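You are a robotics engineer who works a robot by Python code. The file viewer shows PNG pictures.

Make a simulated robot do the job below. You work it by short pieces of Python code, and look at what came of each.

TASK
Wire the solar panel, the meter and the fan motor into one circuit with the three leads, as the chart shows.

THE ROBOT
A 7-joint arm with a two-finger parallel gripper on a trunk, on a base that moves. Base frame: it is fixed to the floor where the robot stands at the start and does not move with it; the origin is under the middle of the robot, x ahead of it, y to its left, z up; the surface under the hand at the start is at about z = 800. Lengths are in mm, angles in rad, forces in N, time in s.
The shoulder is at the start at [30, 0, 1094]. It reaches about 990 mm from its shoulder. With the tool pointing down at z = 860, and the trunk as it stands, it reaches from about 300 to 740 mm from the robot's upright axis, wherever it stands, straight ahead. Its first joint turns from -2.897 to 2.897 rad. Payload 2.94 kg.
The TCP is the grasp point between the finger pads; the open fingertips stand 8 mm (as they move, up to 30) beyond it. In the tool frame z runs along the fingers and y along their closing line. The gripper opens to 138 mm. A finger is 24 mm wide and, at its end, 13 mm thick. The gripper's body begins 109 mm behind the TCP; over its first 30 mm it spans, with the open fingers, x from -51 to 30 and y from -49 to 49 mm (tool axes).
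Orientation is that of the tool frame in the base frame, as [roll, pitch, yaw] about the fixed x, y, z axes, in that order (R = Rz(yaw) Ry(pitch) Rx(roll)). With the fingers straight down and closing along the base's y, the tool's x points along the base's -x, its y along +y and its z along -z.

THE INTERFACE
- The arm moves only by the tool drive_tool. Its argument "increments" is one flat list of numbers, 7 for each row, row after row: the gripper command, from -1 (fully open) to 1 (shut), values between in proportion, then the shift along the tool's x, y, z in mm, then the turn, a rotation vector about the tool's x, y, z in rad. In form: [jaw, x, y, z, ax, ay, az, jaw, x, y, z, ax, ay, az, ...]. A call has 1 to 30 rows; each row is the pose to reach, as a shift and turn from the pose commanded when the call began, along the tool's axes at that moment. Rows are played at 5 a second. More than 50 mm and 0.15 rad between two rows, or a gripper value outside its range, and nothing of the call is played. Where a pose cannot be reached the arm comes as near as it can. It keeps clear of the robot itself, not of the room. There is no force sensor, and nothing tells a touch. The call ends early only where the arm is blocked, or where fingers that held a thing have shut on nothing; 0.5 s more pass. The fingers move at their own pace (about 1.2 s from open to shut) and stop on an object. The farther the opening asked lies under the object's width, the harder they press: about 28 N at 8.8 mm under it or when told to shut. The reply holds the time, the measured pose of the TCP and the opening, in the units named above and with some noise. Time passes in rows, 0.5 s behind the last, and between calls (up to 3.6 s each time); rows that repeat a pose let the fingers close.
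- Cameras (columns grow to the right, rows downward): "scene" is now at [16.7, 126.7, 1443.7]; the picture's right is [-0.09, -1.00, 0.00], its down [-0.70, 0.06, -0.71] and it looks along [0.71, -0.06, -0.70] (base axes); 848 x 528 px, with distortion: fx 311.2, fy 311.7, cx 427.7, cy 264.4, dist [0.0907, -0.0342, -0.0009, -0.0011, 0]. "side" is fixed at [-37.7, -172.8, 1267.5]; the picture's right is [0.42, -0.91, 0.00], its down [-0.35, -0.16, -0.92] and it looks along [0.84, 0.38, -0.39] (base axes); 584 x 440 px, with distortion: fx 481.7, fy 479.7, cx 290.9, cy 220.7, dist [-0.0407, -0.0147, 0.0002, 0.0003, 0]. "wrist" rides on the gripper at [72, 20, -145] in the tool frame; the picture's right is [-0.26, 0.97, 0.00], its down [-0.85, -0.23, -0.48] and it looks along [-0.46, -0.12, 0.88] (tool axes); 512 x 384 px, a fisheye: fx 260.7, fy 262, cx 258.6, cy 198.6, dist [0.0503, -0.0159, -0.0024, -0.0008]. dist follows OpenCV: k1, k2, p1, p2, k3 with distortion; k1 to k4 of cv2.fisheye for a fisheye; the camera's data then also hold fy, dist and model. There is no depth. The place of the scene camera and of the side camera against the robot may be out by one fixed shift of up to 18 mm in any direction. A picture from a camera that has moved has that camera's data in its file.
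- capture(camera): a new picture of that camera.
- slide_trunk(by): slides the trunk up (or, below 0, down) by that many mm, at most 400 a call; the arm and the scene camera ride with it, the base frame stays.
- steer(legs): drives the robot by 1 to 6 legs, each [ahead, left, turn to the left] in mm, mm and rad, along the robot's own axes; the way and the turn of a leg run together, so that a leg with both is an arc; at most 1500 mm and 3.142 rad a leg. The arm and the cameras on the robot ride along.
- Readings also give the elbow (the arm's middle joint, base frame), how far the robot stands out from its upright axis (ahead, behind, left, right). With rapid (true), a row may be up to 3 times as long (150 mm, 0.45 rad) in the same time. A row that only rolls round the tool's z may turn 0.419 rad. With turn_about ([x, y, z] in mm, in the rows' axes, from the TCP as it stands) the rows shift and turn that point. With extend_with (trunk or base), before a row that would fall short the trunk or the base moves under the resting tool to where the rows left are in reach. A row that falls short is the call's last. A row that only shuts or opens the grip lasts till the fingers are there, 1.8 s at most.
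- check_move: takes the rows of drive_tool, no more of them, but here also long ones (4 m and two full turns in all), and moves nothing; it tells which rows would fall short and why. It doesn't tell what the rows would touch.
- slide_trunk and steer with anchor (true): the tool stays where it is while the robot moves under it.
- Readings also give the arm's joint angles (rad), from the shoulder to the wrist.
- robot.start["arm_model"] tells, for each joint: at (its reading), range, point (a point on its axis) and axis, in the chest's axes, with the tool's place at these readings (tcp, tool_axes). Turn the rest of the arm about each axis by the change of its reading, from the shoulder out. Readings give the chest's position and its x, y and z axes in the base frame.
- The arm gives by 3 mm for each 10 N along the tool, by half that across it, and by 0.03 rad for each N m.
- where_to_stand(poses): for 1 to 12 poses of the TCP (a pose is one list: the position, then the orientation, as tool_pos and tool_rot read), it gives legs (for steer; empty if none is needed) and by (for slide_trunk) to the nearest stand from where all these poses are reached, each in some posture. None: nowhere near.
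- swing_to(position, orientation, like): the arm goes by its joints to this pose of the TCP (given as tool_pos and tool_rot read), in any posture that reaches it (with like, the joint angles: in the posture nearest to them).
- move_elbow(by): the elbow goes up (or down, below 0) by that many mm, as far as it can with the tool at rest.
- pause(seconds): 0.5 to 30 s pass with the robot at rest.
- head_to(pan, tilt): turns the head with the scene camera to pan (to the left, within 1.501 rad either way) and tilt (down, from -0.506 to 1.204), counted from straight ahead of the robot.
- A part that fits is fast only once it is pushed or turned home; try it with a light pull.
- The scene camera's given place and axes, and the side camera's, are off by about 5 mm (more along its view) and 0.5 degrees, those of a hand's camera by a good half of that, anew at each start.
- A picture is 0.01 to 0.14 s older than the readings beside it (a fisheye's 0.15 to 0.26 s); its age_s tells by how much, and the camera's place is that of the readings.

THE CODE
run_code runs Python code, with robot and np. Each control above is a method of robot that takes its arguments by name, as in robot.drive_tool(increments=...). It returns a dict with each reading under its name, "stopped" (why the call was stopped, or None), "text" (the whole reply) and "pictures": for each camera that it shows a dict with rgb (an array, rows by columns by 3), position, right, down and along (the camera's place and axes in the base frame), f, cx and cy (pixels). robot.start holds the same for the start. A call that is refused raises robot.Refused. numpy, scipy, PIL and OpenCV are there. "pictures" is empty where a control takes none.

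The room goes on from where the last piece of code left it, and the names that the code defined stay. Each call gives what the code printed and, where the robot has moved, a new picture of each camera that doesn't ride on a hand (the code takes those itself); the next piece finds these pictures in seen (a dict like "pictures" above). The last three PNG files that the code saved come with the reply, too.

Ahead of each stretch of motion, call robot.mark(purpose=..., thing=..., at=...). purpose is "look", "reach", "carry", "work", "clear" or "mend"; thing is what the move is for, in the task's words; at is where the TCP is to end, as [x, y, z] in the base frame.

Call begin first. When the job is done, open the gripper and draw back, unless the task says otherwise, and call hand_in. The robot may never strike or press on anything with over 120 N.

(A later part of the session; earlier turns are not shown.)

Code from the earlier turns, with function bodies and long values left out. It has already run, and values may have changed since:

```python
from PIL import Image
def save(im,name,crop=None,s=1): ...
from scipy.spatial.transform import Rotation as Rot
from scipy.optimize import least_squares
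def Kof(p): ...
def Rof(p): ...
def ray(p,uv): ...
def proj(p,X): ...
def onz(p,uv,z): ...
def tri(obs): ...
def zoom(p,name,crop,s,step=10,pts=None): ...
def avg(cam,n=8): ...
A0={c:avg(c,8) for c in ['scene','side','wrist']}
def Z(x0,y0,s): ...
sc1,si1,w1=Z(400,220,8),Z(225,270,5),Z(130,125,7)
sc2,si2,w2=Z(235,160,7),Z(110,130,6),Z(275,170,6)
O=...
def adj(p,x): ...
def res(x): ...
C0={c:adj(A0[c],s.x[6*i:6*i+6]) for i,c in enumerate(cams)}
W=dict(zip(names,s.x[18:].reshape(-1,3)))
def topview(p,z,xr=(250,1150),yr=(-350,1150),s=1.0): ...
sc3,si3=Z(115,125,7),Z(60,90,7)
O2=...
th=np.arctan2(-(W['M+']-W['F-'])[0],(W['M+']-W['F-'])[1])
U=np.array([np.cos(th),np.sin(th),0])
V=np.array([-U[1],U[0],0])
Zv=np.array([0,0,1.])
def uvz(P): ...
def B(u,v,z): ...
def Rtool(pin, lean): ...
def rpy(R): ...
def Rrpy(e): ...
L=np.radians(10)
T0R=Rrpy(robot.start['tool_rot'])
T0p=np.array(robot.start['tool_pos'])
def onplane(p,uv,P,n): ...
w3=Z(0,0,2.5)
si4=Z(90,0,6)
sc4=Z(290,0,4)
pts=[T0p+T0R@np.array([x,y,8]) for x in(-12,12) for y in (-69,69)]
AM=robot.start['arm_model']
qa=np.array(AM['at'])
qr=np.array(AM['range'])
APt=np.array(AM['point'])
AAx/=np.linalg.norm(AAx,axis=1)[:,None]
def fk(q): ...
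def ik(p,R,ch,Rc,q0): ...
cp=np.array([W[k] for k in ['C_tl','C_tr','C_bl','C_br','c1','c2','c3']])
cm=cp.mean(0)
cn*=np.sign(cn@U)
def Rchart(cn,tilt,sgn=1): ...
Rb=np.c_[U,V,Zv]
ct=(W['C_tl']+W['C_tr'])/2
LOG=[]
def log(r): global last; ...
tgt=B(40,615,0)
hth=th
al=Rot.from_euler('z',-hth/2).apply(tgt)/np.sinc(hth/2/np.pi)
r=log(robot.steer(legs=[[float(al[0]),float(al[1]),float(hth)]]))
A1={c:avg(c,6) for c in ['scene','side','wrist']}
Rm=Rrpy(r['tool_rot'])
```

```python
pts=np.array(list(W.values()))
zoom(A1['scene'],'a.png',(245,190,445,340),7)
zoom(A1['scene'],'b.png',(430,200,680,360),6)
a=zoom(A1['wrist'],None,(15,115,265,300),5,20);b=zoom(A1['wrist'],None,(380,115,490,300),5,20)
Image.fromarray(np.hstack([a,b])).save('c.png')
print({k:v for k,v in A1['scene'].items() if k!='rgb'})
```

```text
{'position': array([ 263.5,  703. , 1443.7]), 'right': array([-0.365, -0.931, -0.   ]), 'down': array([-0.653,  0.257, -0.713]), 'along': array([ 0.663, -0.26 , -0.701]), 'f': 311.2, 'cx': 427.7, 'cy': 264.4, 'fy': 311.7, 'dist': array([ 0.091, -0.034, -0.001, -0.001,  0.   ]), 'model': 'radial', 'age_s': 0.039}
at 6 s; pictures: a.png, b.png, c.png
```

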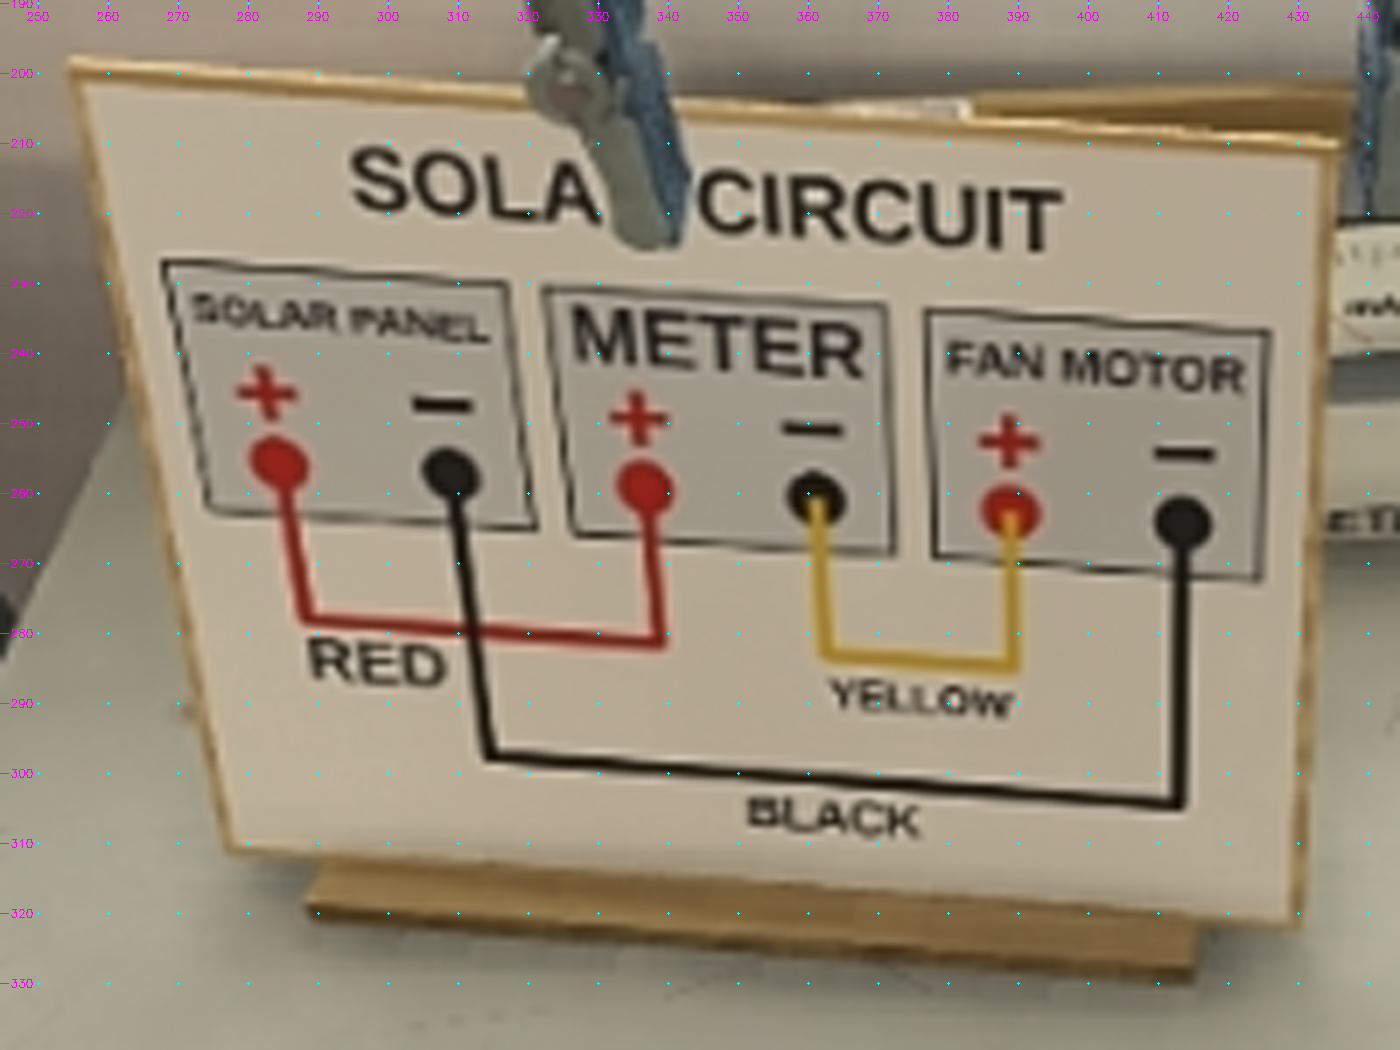

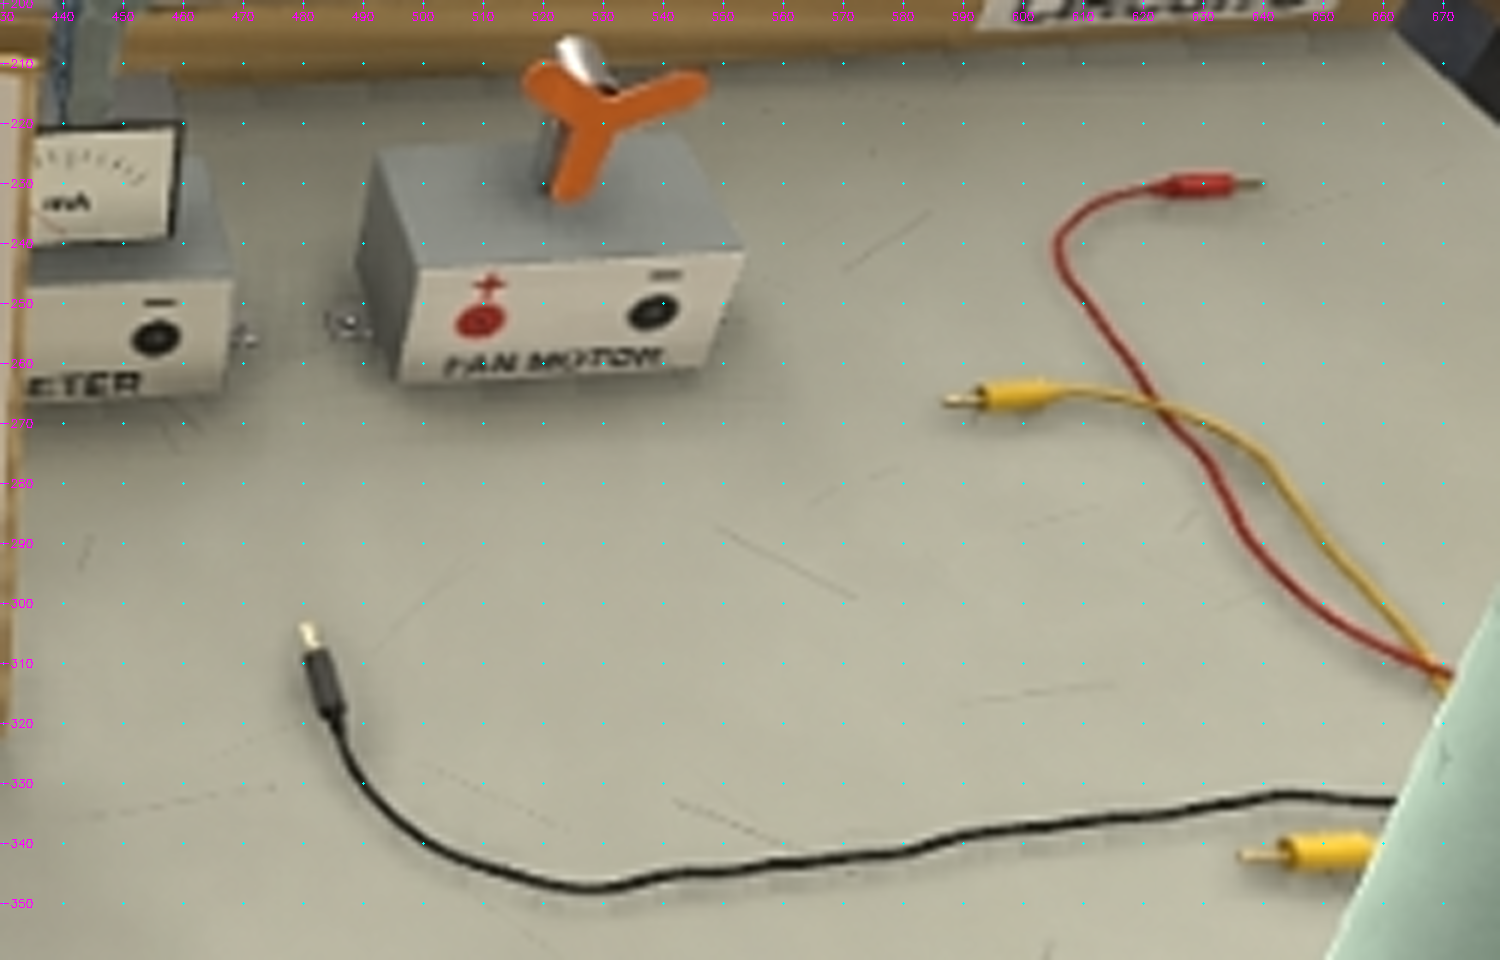

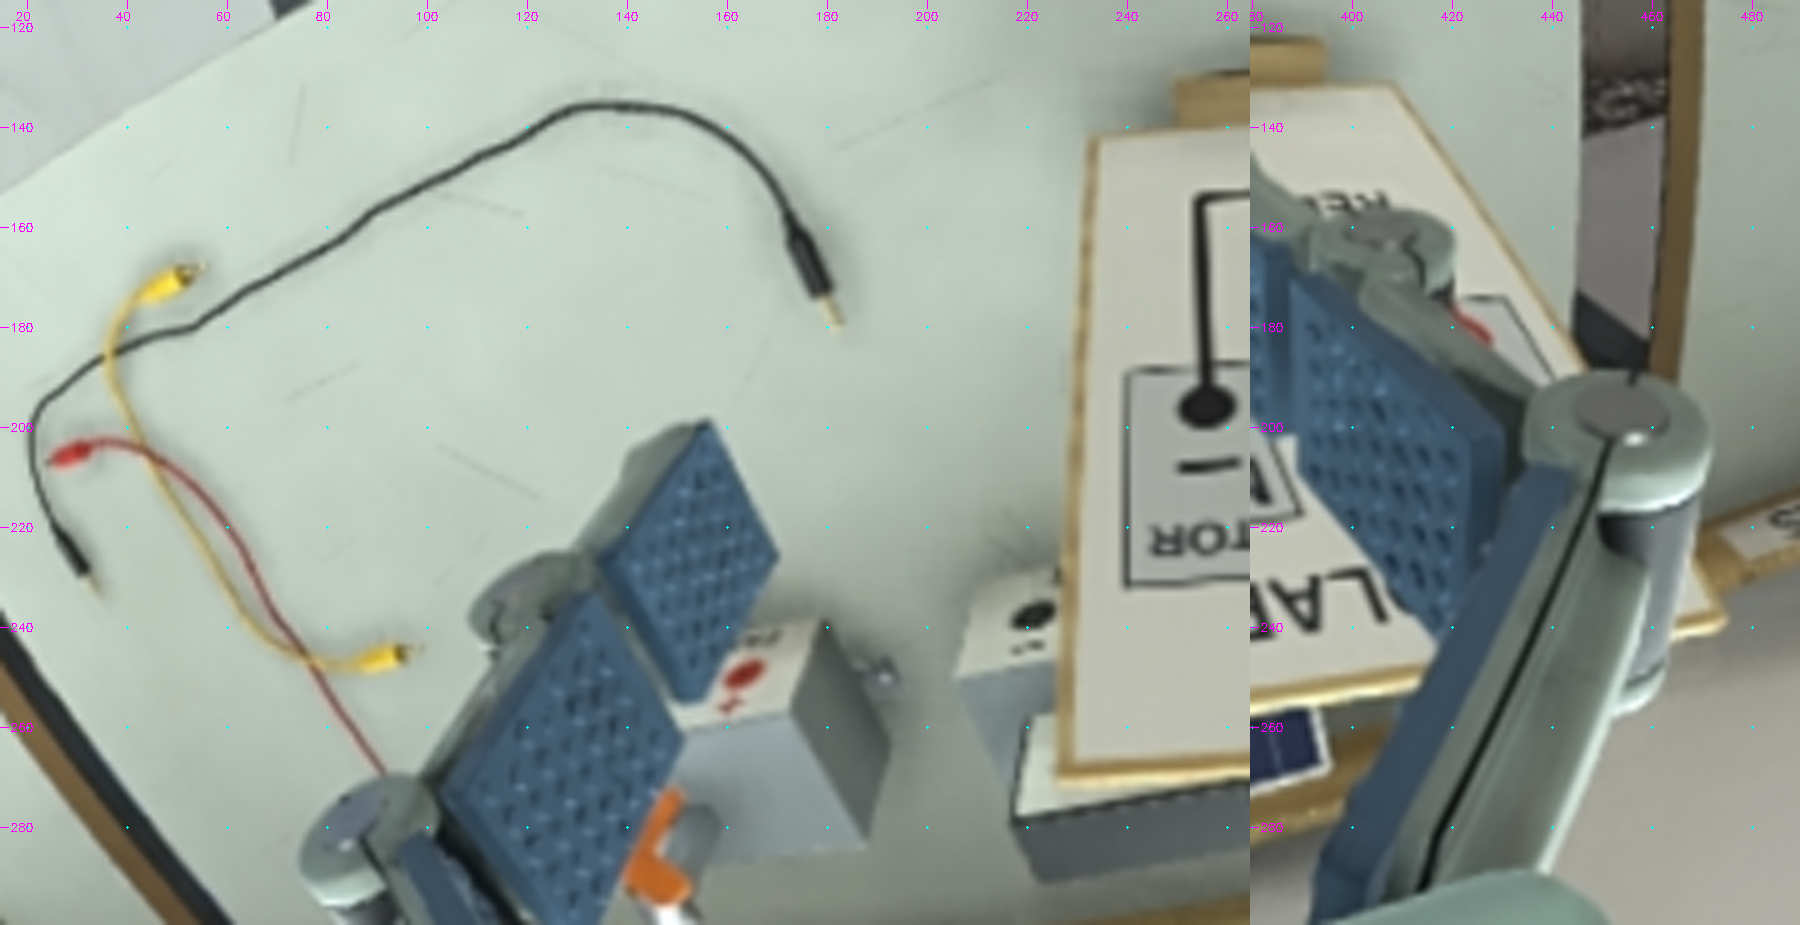

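```python
IM={'sc0':('scene',A0['scene']),'si':('side',A0['side']),'w0':('wrist',A0['wrist']),'sc1':('scene',A1['scene']),'w1':('wrist',A1['wrist'])}
OB={}  # name -> {img:(uv,sigma)}
def add(k,im,uv,s=0.4): OB.setdefault(k,{})[im]=(np.array(uv,float),s)
for OO in (O,O2):
    for k,o in OO.items():
        for c,uv in o.items(): add(k,{'scene':'sc0','side':'si','wrist':'w0'}[c],uv,0.2 if k in('F+','F-','M+','M-','c1','c2') else (0.8 if k[0]=='x' else 0.45))
add('S-','si',si2(302,382),.2);add('S+','si',si2(198,343),.3)
a=Z(245,190,7);b=Z(430,200,6);c=Z(15,115,5);d=Z(380-250,115,5)
for k,uv in dict(C_tl=a(67,67),C_tr=a(1338,150),C_bl=a(226,853),C_br=a(1303,928),CB_fl=a(304,900),CB_fr=a(1194,968),c3=a(1180,804),F_tl=b(418,268),F_tr=b(745,250),F_br=b(703,364),F_btr=b(683,137),M_tr=b(233,276),M_br=b(222,391),Rf_tip=b(1263,184),Rf_f=b(1232,185),Yf_tip=b(942,402),Yf_f=b(982,399),Yn_tip=b(1238,856),Yn_f=b(1285,854),Kl_tip=b(306,623),Kl_f=b(316,655),x1=b(1157,404),x2=b(1430,666)).items(): add(k,'sc1',uv,0.8 if k[0]=='x' else 0.45)
for k,uv in {'c1':a(279,463),'c2':a(1182,521),'F+':b(480,321),'F-':b(653,312),'M-':b(156,338),'c4':a(644,486),'c5':a(816,498),'c6':a(1009,511)}.items(): add(k,'sc1',uv,.2)
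for k,uv in dict(C_tr=c(1057,772),C_br=c(1088,136),C_tl=d(1724,622),C_bl=d(1394,84),CB_fl=d(1327,44),CB_fr=c(1174,80),c3=c(1202,200),Kl_tip=c(838,327),Kl_f=c(823,291),F_tl=c(790,711),M_tr=c(955,677),M_br=c(970,586),Yf_tip=c(424,648),Yf_f=c(401,653),Yn_tip=c(207,266),Yn_f=c(183,277),Rn_f=c(55,461),Kr_f=c(83,572),Kr_tip=c(99,596),x1=c(308,661),x2=c(148,455),x3=c(110,354)).items(): add(k,'w1',uv,0.8 if k[0]=='x' else 0.5)
for k,uv in {'c2':c(1206,408),'F+':c(744,674),'M-':c(1035,614),'c4':w3(907,468),'c5':w3(825,475),'c6':w3(728,483)}.items(): add(k,'w1',uv,.3)
for k,u0,u1 in [('c4',sc3(481,511),si3(312,468)),('c5',sc3(594,543),si3(368,501)),('c6',sc3(726,579),si3(435,540))]: add(k,'sc0',u0,.25);add(k,'si',u1,.25)
# nominal hand camera
HCp=np.array([72,20,-145.]);HCR=Rot.from_matrix([T0R.T@Rof(A0['wrist']),Rm.T@Rof(A1['wrist'])]).mean().as_matrix()
def toolof(p):
    R=Rof(p)@HCR.T;return p['position']-R@HCp,R
def setpose(p,pos,R):
    q=dict(p);q['position']=pos;q['right'],q['down'],q['along']=R.T;return q
def corr(kind,p,m,e=np.zeros(6)):
    i={'scene':0,'side':6,'wrist':12}[kind];R=Rof(p)
    pos=p['position']+R@m[i:i+3]+e[:3]+(m[18:21] if kind!='wrist' else 0)
    return setpose(p,pos,Rot.from_rotvec(e[3:]).as_matrix()@R@Rot.from_rotvec(m[i+3:i+6]).as_matrix())
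FIX=[]  # (img, wrist img giving tool pose, tool point, uv, sigma)
for im,pt,uv in [('w0',(12,-69,8),w1(184,515)),('w0',(-12,-69,8),w1(288,708)),('w0',(12,69,8),w3(901,368)),('w0',(-12,69,8),w2(528,65)),('si',(12,69,8),si4(222,708)),('si',(-12,69,8),si4(313,690)),('si',(12,-69,8),si4(866,775)),('sc0',(12,-69,8),sc4(592,885))]: FIX.append((im,'w0',np.array(pt,float),np.array(uv),1.0))
MX=np.zeros(21);EX={}
def BA(extra=None,sp=0.5,sr=0.001,verbose=True):
    global MX,CC,COV,BAn
    ims=list(IM);nm=[k for k in OB if len(OB[k])>1];BAn=nm
    for k in nm:
        if k not in W: W[k]=tri([(corr(*IM[i],MX),o[0]) for i,o in OB[k].items()])[0]
    by={i:[(j,*OB[k][i]) for j,k in enumerate(nm) if i in OB[k]] for i in ims}
    by={i:(np.array([a[0] for a in l]),np.array([a[1] for a in l]),np.array([a[2] for a in l])) for i,l in by.items() if l}
    n0=21+6*len(ims);pri=np.r_[5,5,8,[.008]*3,5,5,8,[.008]*3,2.5,2.5,4,[.005]*3,10,10,10]
    TP={w:toolof(IM[w][1]) for w in set(f[1] for f in FIX)}
    def f(x):
        C={i:corr(*IM[i],x[:21],x[21+6*j:27+6*j]) for j,i in enumerate(ims)};X=x[n0:].reshape(-1,3);r=[x[:21]/pri,(x[21:n0].reshape(-1,6)/np.r_[[sp]*3,[sr]*3]).ravel()]
        for i,(ix,uv,sg) in by.items(): r.append(((proj(C[i],X[ix]).reshape(-1,2)-uv)/sg[:,None]).ravel())
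        for i,w,pt,uv,sg in FIX: r.append((proj(C[i],TP[w][0]+TP[w][1]@pt)-uv)/sg)
        if extra: r.append(np.array(extra(dict(zip(nm,X)))))
        return np.concatenate(r)
    x0=np.r_[MX,np.concatenate([EX.get(i,np.zeros(6)) for i in ims]),np.array([W[k] for k in nm]).ravel()]
    s=least_squares(f,x0,x_scale='jac',loss='soft_l1',f_scale=2,max_nfev=15);MX=s.x[:21]
    for j,i in enumerate(ims): EX[i]=s.x[21+6*j:27+6*j]
    CC={i:corr(*IM[i],MX,EX[i]) for i in ims};W.update(zip(nm,s.x[n0:].reshape(-1,3)))
    sd=np.sqrt(np.diag(np.linalg.inv(s.jac.T@s.jac)));COV=dict(zip(nm,sd[n0:].reshape(-1,3)))
    if verbose:
        print('cost',s.cost,'dof',len(s.fun)-len(x0));print(MX[:18].reshape(3,6),MX[18:],sd[12:18])
        for i in ims: print(i,EX[i]*[1,1,1,1e3,1e3,1e3])
BA()
for k in BAn: print(k,uvz(W[k]),COV[k])
```

```text
cost 139.6975392802868 dof 229
[[-1.49   1.989 14.787 -0.002 -0.003 -0.001]
 [ 3.329  4.717  3.558 -0.002  0.001  0.003]
 [ 0.25  -0.628 -1.238  0.001  0.003  0.004]] [ 1.446 -0.503 -3.909] [0.879 0.797 1.136 0.003 0.002 0.002]
sc0 [-0.319 -0.073 -0.065  0.259  1.478 -0.132]
si [ 0.199 -0.584 -0.677 -0.17   0.547 -0.548]
w0 [-0.043 -0.619 -0.351 -0.872  0.479 -1.071]
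sc1 [ 0.626  0.213 -1.248  4.514 -0.497  6.901]
w1 [ 0.131  0.533  0.317  3.696 -0.914  0.94 ]
Yn_tip [413.853 262.849 799.307] [1.461 1.099 1.679]
Yn_f [412.7   246.232 800.308] [1.467 1.108 1.712]
Yf_tip [654.736 260.58  796.625] [1.788 1.219 2.156]
Yf_f [653.657 243.729 798.528] [1.792 1.22  2.166]
Rn_tip [475.205  40.607 796.123] [1.762 1.331 2.197]
Rn_f [474.288  57.786 798.59 ] [1.675 1.295 2.107]
Rf_tip [798.334  29.847 794.195] [2.502 1.792 2.926]
Rf_f [797.307  46.855 795.338] [2.484 1.742 2.887]
Kr_tip [566.859  13.844 797.256] [2.098 1.487 2.452]
Kr_f [549.534  12.868 798.046] [1.946 1.517 2.365]
x1 [647.046 162.861 792.044] [2.169 1.539 2.57 ]
x2 [492.597 137.05  792.98 ] [1.827 1.439 2.266]
x3 [431.519 157.15  797.921] [1.908 1.406 2.316]
F+ [690.255 473.214 832.903] [1.543 1.099 1.899]
F- [689.748 392.538 832.329] [1.611 1.062 1.947]
M+ [693.406 706.923 832.839] [2.606 1.789 2.4  ]
M- [691.543 624.803 833.46 ] [1.556 1.205 1.952]
F_tl [692.607 507.062 866.241] [1.652 1.186 1.949]
F_tr [690.99  358.259 866.377] [1.882 1.152 2.064]
F_br [691.064 358.992 793.632] [2.06  1.272 2.322]
F_btr [778.312 357.487 865.51 ] [2.284 1.255 2.366]
M_tl [697.231 741.792 866.05 ] [4.729 3.104 3.224]
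M_tr [693.108 590.938 867.359] [1.699 1.248 1.998]
M_br [690.912 589.861 797.298] [2.036 1.413 2.332]
S_br [694.649 823.23  795.99 ] [5.138 3.655 3.77 ]
S_btr [782.031 820.653 868.005] [5.677 3.567 3.626]
P_tr [793.165 817.771 947.298] [5.684 3.514 3.305]
P_br [704.7   814.233 878.315] [4.414 3.111 3.226]
Kl_tip [546.609 580.505 800.73 ] [1.571 1.291 1.819]
Kl_f [529.898 579.961 801.083] [1.555 1.284 1.785]
C_br [496.715 711.905 807.358] [1.539 1.351 1.905]
CB_bk [611.889 725.281 804.674] [4.315 3.161 3.327]
C_tl [ 656.517 1061.793 1060.793] [2.756 1.973 2.38 ]
C_tr [ 590.509  699.7   1058.793] [2.688 2.143 1.862]
C_bl [ 562.811 1078.97   807.999] [2.32  2.205 2.952]
CB_fl [ 540.021 1048.868  805.179] [2.167 2.072 2.803]
CB_fr [484.917 749.749 804.989] [1.597 1.406 1.945]
c1 [ 606.009 1028.363  946.118] [2.056 1.744 2.332]
c2 [553.539 744.474 947.877] [1.214 1.095 1.572]
c3 [518.827 751.857 851.049] [1.556 1.351 1.907]
c4 [584.017 912.688 947.558] [1.618 1.372 2.017]
c5 [574.118 858.687 947.552] [1.468 1.257 1.868]
c6 [563.612 799.135 947.242] [1.396 1.219 1.738]
at 6 s; pictures: none, as the robot has not moved
```

```python
from scipy.interpolate import CubicSpline,PchipInterpolator
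from scipy.spatial.transform import Slerp
def g_of(op): return float(np.clip(1-op/69.,-1,1))
tp,tR=toolof(A1['wrist'])
CMD=dict(p=(tp+np.array(last['tool_pos']))/2,R=Rot.from_matrix([tR,Rrpy(last['tool_rot'])]).mean().as_matrix(),g=-1.)
def plan(wps,vmax=40,wmax=.13,ramp=2.5,smooth=0.25):
    # wps: list of (p,R,g); corners are rounded
    P=[CMD['p']]+[np.array(w[0],float) for w in wps];Rs=[CMD['R']]+[w[1] for w in wps];G=[CMD['g']]+[w[2] for w in wps]
    d=[max(np.linalg.norm(P[i+1]-P[i])/vmax,Rot.from_matrix(Rs[i].T@Rs[i+1]).magnitude()/wmax,1e-3) for i in range(len(wps))]
    s=np.r_[0,np.cumsum(d)];S=s[-1]
    n=int(np.ceil(S+ramp)) if S>ramp else int(np.ceil(2*np.sqrt(S*ramp)))
    n=max(n,1);t=np.linspace(0,n,n*20+1);v=np.clip(np.minimum(t,n-t)/ramp,0,1);cs=np.r_[0,np.cumsum((v[1:]+v[:-1]))];ss=(cs/cs[-1]*S)[20::20]
    sl=Slerp(s,Rot.from_matrix(Rs));P=np.array(P);out=[]
    h0=min(1.5,min(d)*0.8) if len(wps)>1 else 0
    for a in ss:
        a=min(a,S);h=min(h0,a,S-a);aa=np.clip(a+np.linspace(-h,h,9),0,S)
        out.append((np.array([np.interp(aa,s,P[:,k]).mean() for k in range(3)]),sl(aa).mean().as_matrix(),float(np.interp(a,s,G))))
    return out
def rows(poses):
    o=[]
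    for p,R,g in poses: o+=[g]+list((p-CMD['p'])@CMD['R'])+list(Rot.from_matrix(CMD['R'].T@R).as_rotvec())
    return [float(a) for a in o]
def fkw(r):
    ch=np.array(r['chest position']);Rc=np.array(r['chest axes']).T;p,R,_=fk(np.array(r['joint angles']));return ch+Rc@p,Rc@R
def play(poses):
    for i in range(0,len(poses),30):
        ch=poses[i:i+30];r=robot.drive_tool(increments=rows(ch))
        CMD.update(p=ch[-1][0].copy(),R=ch[-1][1].copy(),g=ch[-1][2]);r['cmd']=dict(CMD);log(r)
        if r['stopped']: print('STOPPED',r['text']);break
    print('t',r['t'],'cmd',uvz(CMD['p']),'err',uvz(r['tool_pos']-CMD['p']),'rot',uvz(Rot.from_matrix(Rrpy(r['tool_rot'])@CMD['R'].T).as_rotvec()),'open',r['opening'],'q',r['joint angles'],'chest',r['chest position'])
    return r
def check(poses): print(robot.check_move(increments=rows(poses[:30] if len(poses)<=30 else poses[::-1][::2][::-1]))['text'])
def mark(pu,thing,p): robot.mark(purpose=pu,thing=thing,at=[float(a) for a in p])
def look(name,n=6):
    p=avg('wrist',n);p['log']=LOG[-1];WI[name]=p;return p
WI={}
cp=np.array([W[k] for k in ['c1','c2','c3','c4','c5','c6','C_bl','C_br','C_tr','C_tl']]);cm=cp.mean(0);cn=np.linalg.svd(cp-cm)[2][2];cn*=np.sign(cn@U)
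print(uvz(cn),(cp-cm)@cn)
ce1=np.cross(Zv,cn);ce1/=np.linalg.norm(ce1);ce2=np.cross(cn,ce1)
ct=(W['C_tl']+W['C_tr'])/2;ct=ct-cn*((ct-cm)@cn)+cn*2.5
Rg=Rchart(cn,.33,-1);pg=ct-ce2*22-ce1*3
ppre=pg-Rg[:,2]*85
pl=plan([(ppre,Rg,g_of(45))]);print(len(pl),uvz(ppre),[round(float((p+R[:,2]*30)[2])) for p,R,g in pl]);check(pl+[(pg,Rg,0),(pg+B(-140,90,10),Rg,0)])
```

```text
[ 0.921 -0.168 -0.352] [ 0.213 -1.093 -0.244 -1.138 -1.191 -0.766  0.517  1.463  1.455  0.785]
17 [ 639.522  846.783 1113.989] [1128, 1126, 1124, 1121, 1118, 1115, 1112, 1109, 1106, 1103, 1101, 1098, 1095, 1092, 1090, 1088, 1087]
every row is in reach
at 6 s; pictures: scene, side
```

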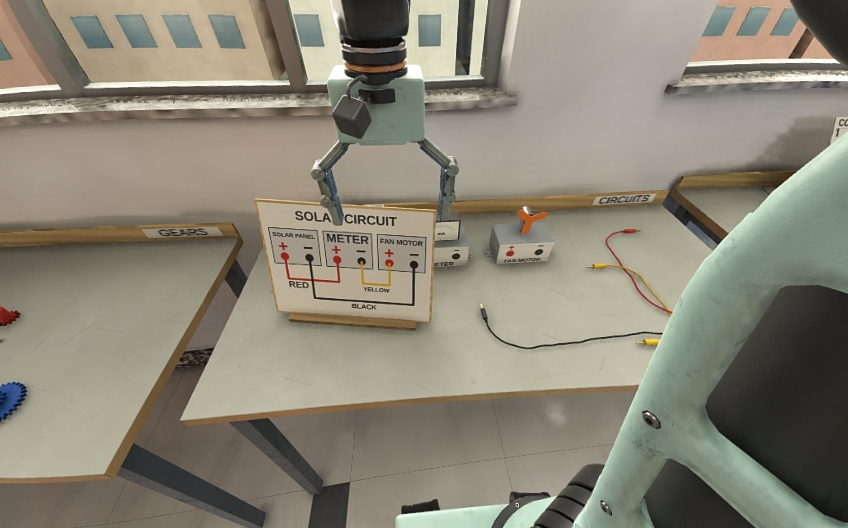

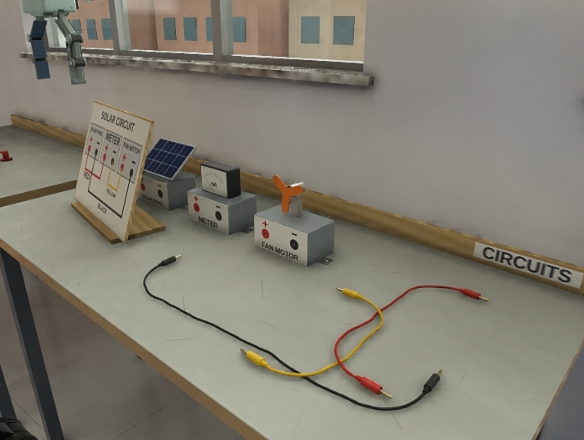

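```python
mark('reach','chart',pg)
r=play(pl);print(r['text'])
p=look('w2');zoom(p,'c.png',(0,0,512,384),2.5,20)
print(uvz(toolof(p)[0]-CMD['p']),uvz(fkw(r)[0]-CMD['p']))
```

```text
t 9.7 cmd [ 639.522  846.783 1113.989] err [ 0.06   1.456 -0.389] rot [-0.003  0.002 -0.001] open 45.7 q [-0.264, 0.96, -0.283, 0.487, 0.684, 1.916, 2.053] chest [212.3, 586.3, 1094.7]
t: 9.7
tool_pos: [851.6, 635.1, 1113.6]
tool_rot: [-2.762, -0.305, 0.985]
opening: 45.7
joint angles: [-0.264, 0.96, -0.283, 0.487, 0.684, 1.916, 2.053]
elbow: [553.7, 560.1, 1274.5]
joints allow a turn about the tool's z of: [0.873, -5.236]
trunk travel left (down, up): [-314.0, 139.0]
robot x, y, heading: [209.3, 587.7, -0.289]
stands out: [722.0, 283.0, 283.0, 283.0]
chest position: [212.3, 586.3, 1094.7]
chest axes: [[0.9585, -0.2849, 0.0], [0.2849, 0.9585, 0.0], [0.0, 0.0, 1.0]]
head pan, tilt: [-0.086, 0.777]
[-1.74   0.485 -1.255] [1.18  0.665 0.774]
at 10 s; pictures: scene, side, c.png
```

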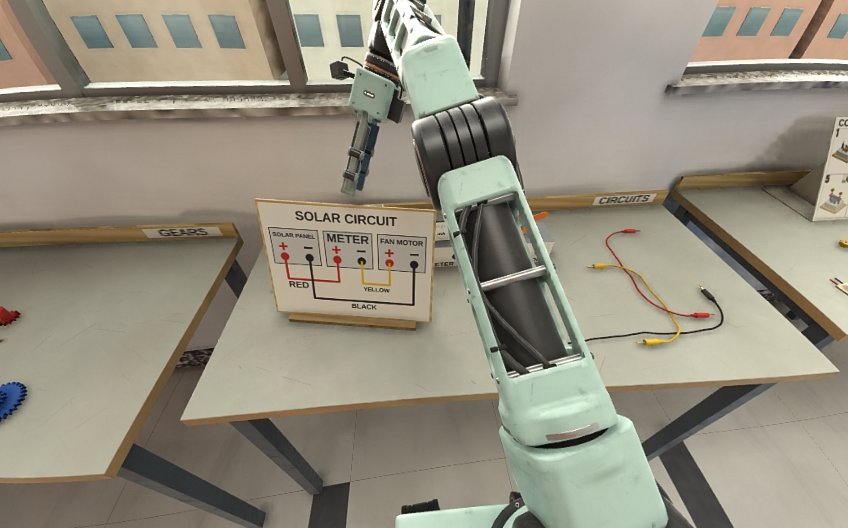

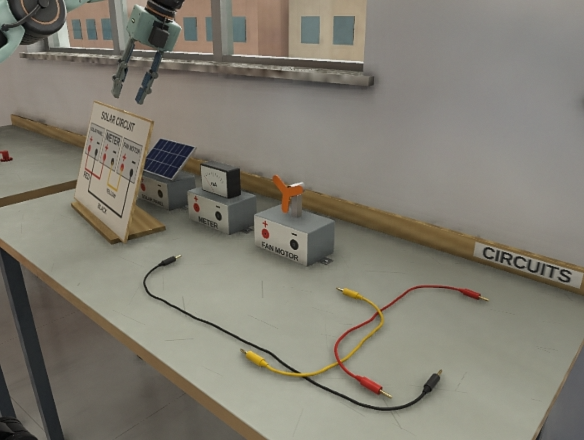

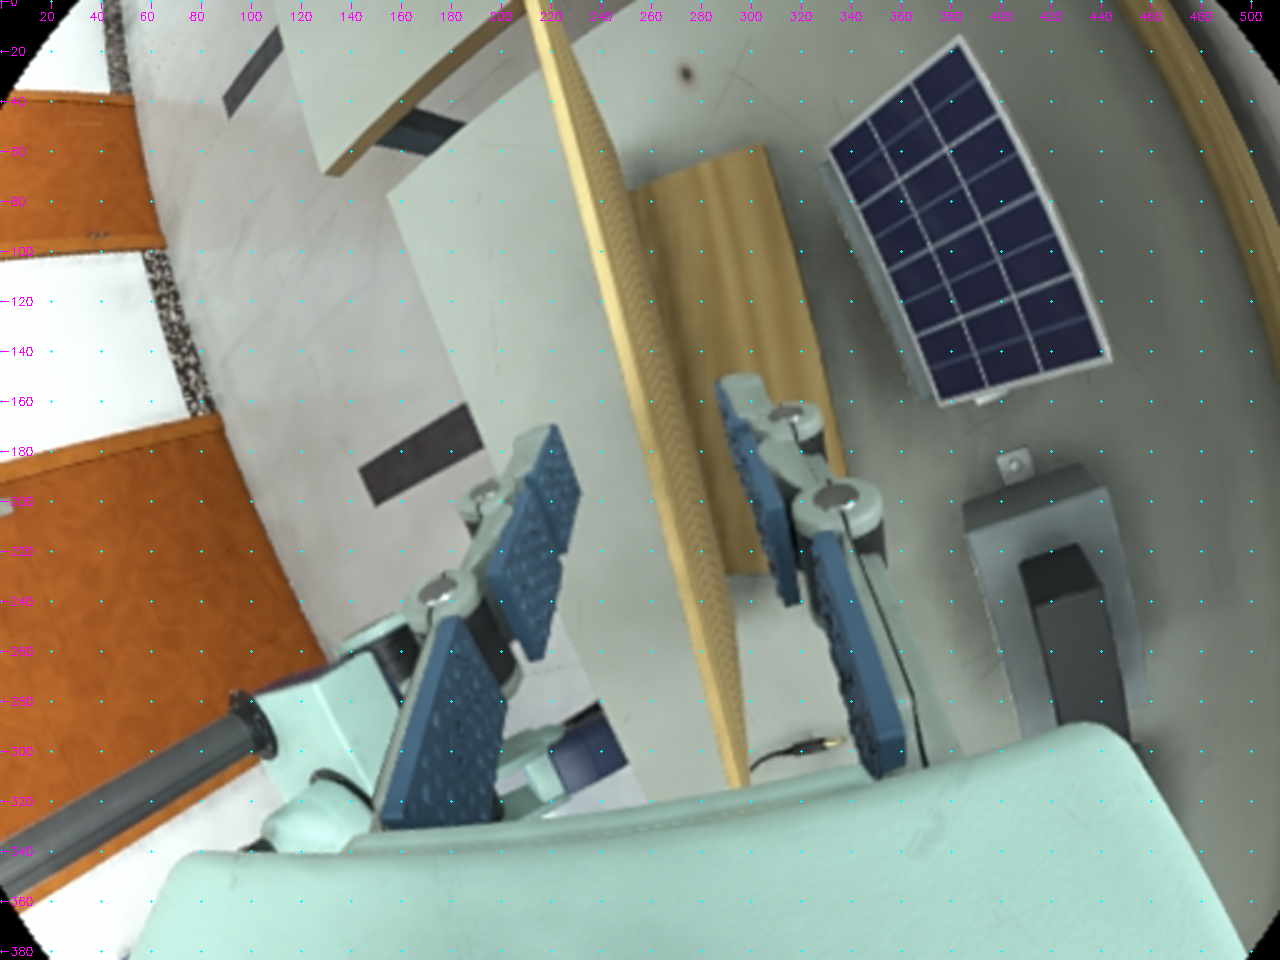

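```python
p=WI['w2'];pc=corr('wrist',p,MX)
for uv in [w3(572,156),w3(613,312),w3(660,500),w3(706,672)]:
    X=onplane(pc,uv,ct,ce2);print((X-ct)@cn,(X-CMD['p'])@CMD['R'])
tp,tR=toolof(p)
for uv,y in [(w3(553,425),-22.8),(w3(581,491),-22.8),(w3(716,381),22.8)]:
    print((onplane(pc,uv,tp+tR[:,1]*y,tR[:,1])-tp)@tR,(onplane(pc,uv,tp+tR[:,2]*29.5,tR[:,2])-tp)@tR)
pts=[ct+ce1*s for s in range(-100,101,20)]+[W[k] for k in ['P_tr','P_br','M_tl','Kl_tip']]+[tp+tR@np.array([x,y,29.5]) for x in(-12,12) for y in (-22.8,22.8)]
zoom(p,'c.png',(180,40,460,320),4,20,proj(pc,pts))
```

```text
-3.260986655568351 [84.162 -3.261 90.573]
-3.3364055289657957 [30.413 -3.336 72.162]
-4.008879932027531 [-31.228  -4.009  51.049]
-3.435864440488857 [-93.031  -3.436  29.88 ]
[ 13.678 -22.8    24.391] [ 11.896 -24.101  29.5  ]
[-10.687 -22.8    29.121] [-10.869 -22.894  29.5  ]
[ 38.703  22.8   -46.859] [12.203 24.543 29.5  ]
at 10 s; pictures: c.png
```

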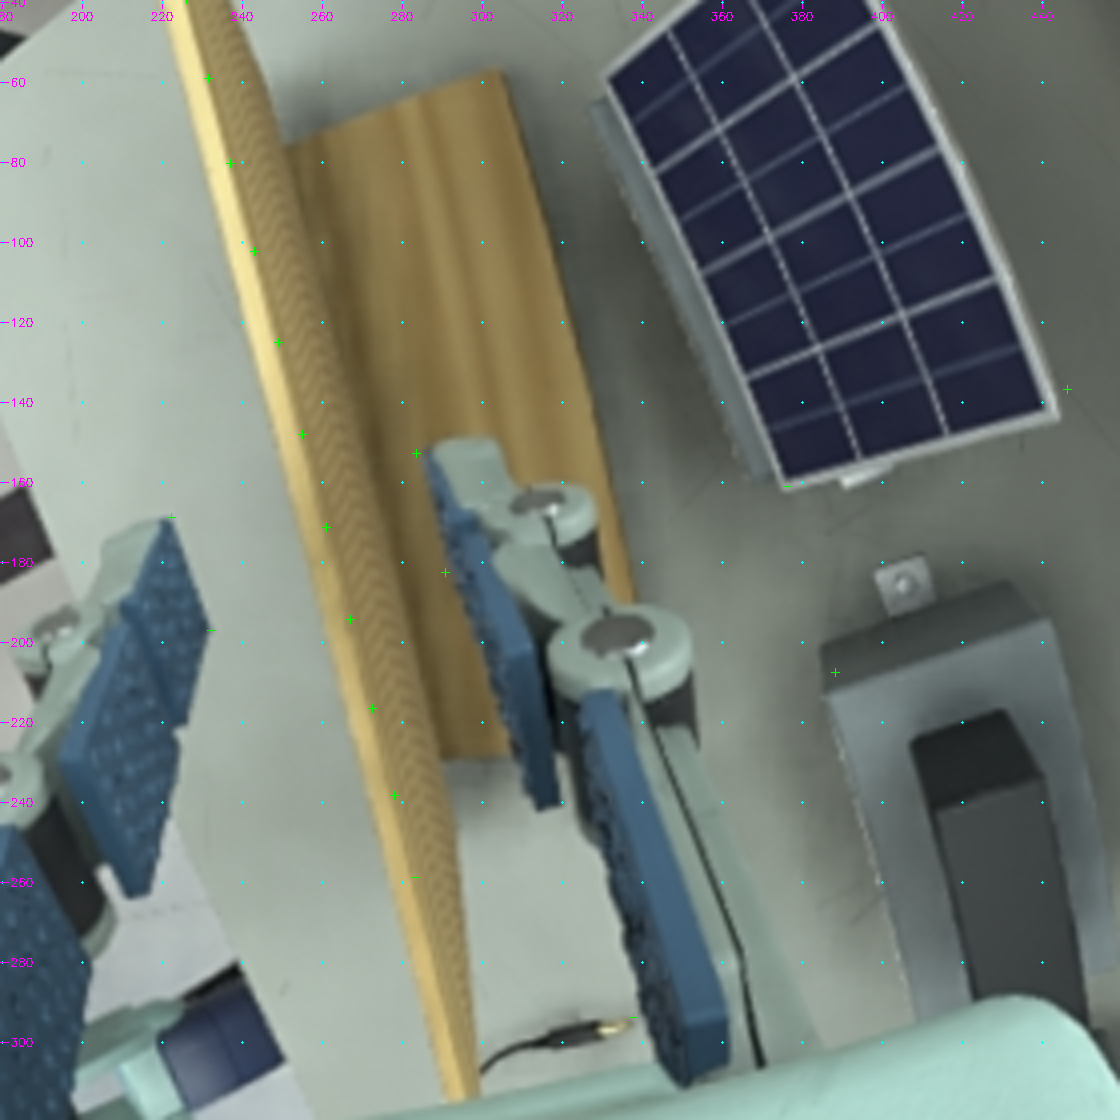

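```python
pg=pg-cn*3.5
mark('reach','chart',pg)
r=play(plan([(pg,Rg,g_of(24))],vmax=30)+[(pg,Rg,1.0)])
p3=look('w3');S3=avg('side',4)
mark('carry','chart',pg+Zv*7)
r=play(plan([(pg+Zv*7,Rg,1.0)],vmax=4,ramp=1))
p4=look('w4');S4=avg('side',4)
Image.fromarray(np.hstack([zoom(p3,None,(150,0,512,384),2,40),zoom(p4,None,(150,0,512,384),2,40)])).save('c.png')
Image.fromarray(np.hstack([zoom(S3,None,(60,80,200,260),5),zoom(S4,None,(60,80,200,260),5)])).save('b.png')
```

```text
t 11.9 cmd [ 613.41   879.538 1039.944] err [0.002 0.546 0.056] rot [ 0.002 -0.004 -0.001] open 5.0 q [-0.384, 0.831, -0.29, 0.951, 0.644, 1.613, 1.92] chest [212.6, 586.2, 1094.6]
t 13.0 cmd [ 613.41   879.538 1046.944] err [ 1.506 -0.682  0.756] rot [-0.    -0.004 -0.002] open 5.0 q [-0.382, 0.831, -0.29, 0.927, 0.642, 1.634, 1.934] chest [212.7, 586.3, 1094.6]
at 13 s; pictures: scene, side, c.png, b.png
```

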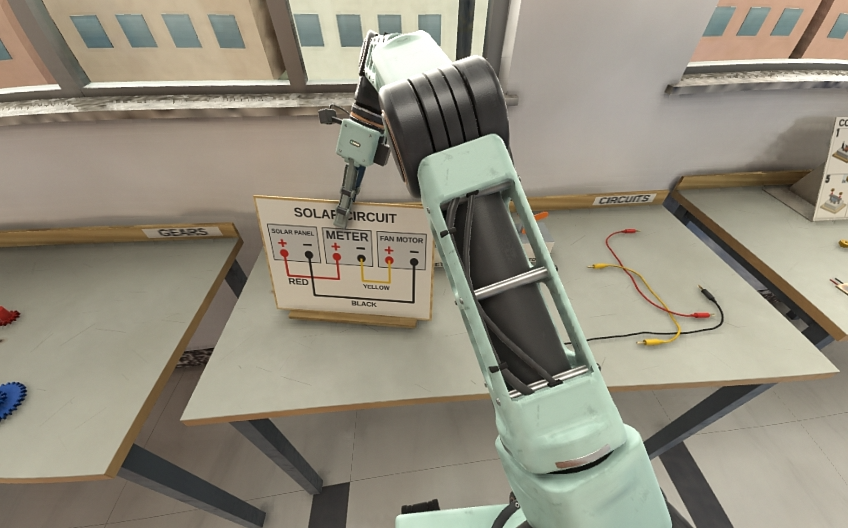

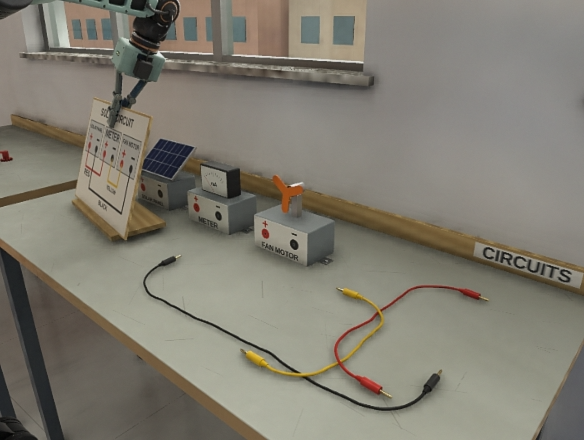

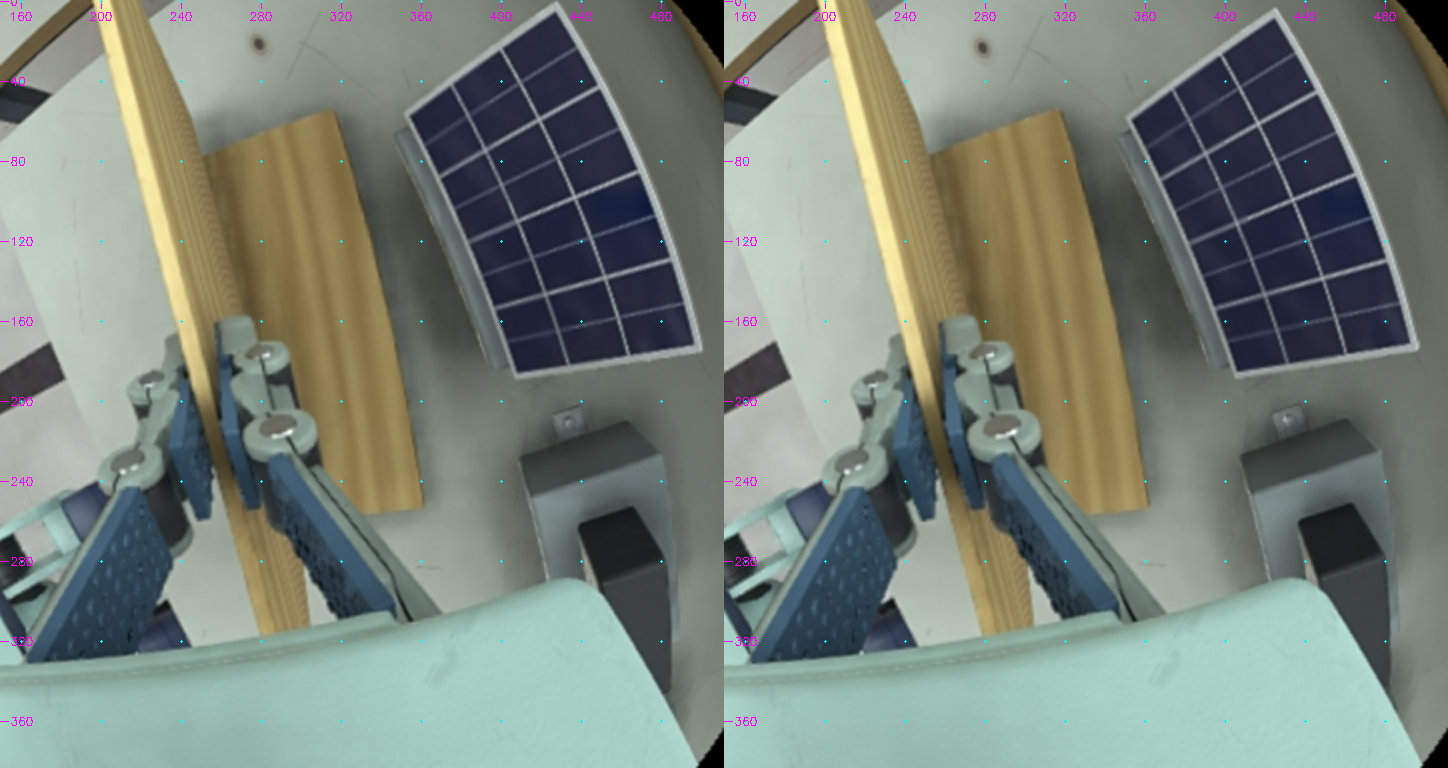

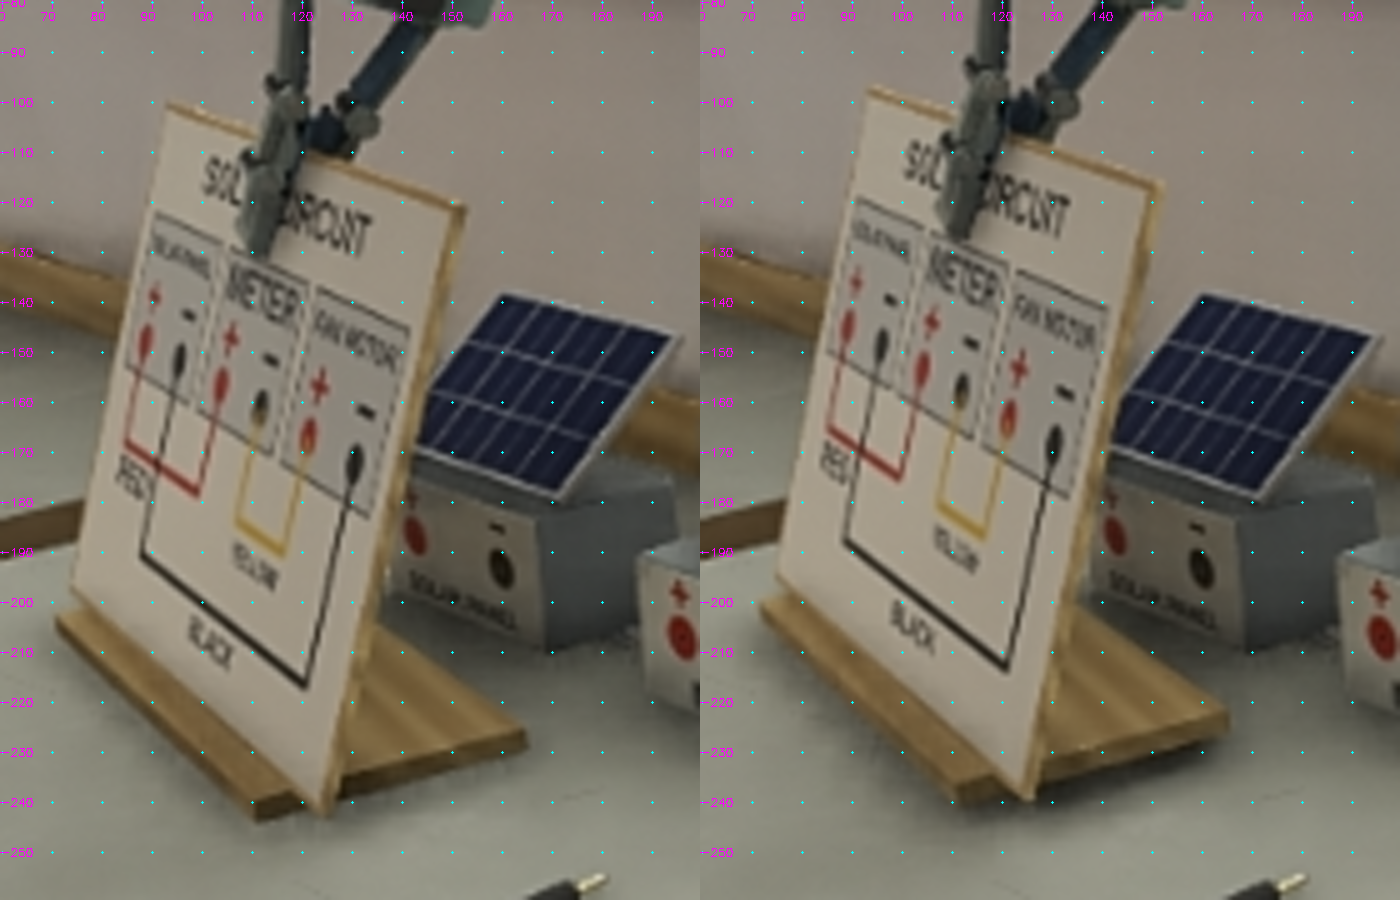

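```python
print([uvz(onz(CC['sc1'],uv,795)) for uv in [(181,419),(400,400),(630,383)]],[uvz(onz(CC['w1'],w3(*uv),795)) for uv in [(1091,50),(750,86),(450,170)]])
fc=(W['CB_fl']+W['CB_bk'])/2;print('foot centre',uvz(fc));FC0=fc.copy()
Rz=Rot.from_euler('z',np.radians(10)).as_matrix()
fc2=B(418,988,fc[2]);pg2=fc2+Rz@(pg-fc);Rg2=Rz@Rg
mark('carry','chart',pg2)
pl=plan([(pg+Zv*20+(pg2-pg)*.15,Rg,1.),(pg2+Zv*20-(pg2-pg)*.1,Rg2,1.),(pg2+Zv*6,Rg2,1.)],vmax=25)+[(pg2+Zv*3,Rg2,1.),(pg2+Zv*.5,Rg2,1.),(pg2-Zv*.5,Rg2,1.)]
r=play(pl)
p=look('w5');zoom(p,'c.png',(0,0,512,384),2.5,20)
S5=avg('side',4);zoom(S5,'b.png',(0,80,220,260),5)
```

```text
[array([ 334.835, 1193.067,  795.   ]), array([327.551, 787.271, 795.   ]), array([328.083, 321.415, 795.   ])] [array([ 334.742, 1192.563,  795.   ]), array([330.899, 889.933, 795.   ]), array([327.39 , 657.494, 795.   ])]
foot centre [575.955 887.074 804.927]
t 16.1 cmd [ 456.195  987.082 1039.444] err [ 0.777 -0.354  0.056] rot [-0.     0.006 -0.002] open 5.0 q [-0.7, 0.56, -0.258, 1.415, 0.606, 1.395, 1.929] chest [212.6, 586.3, 1094.9]
at 16 s; pictures: scene, side, c.png, b.png
```

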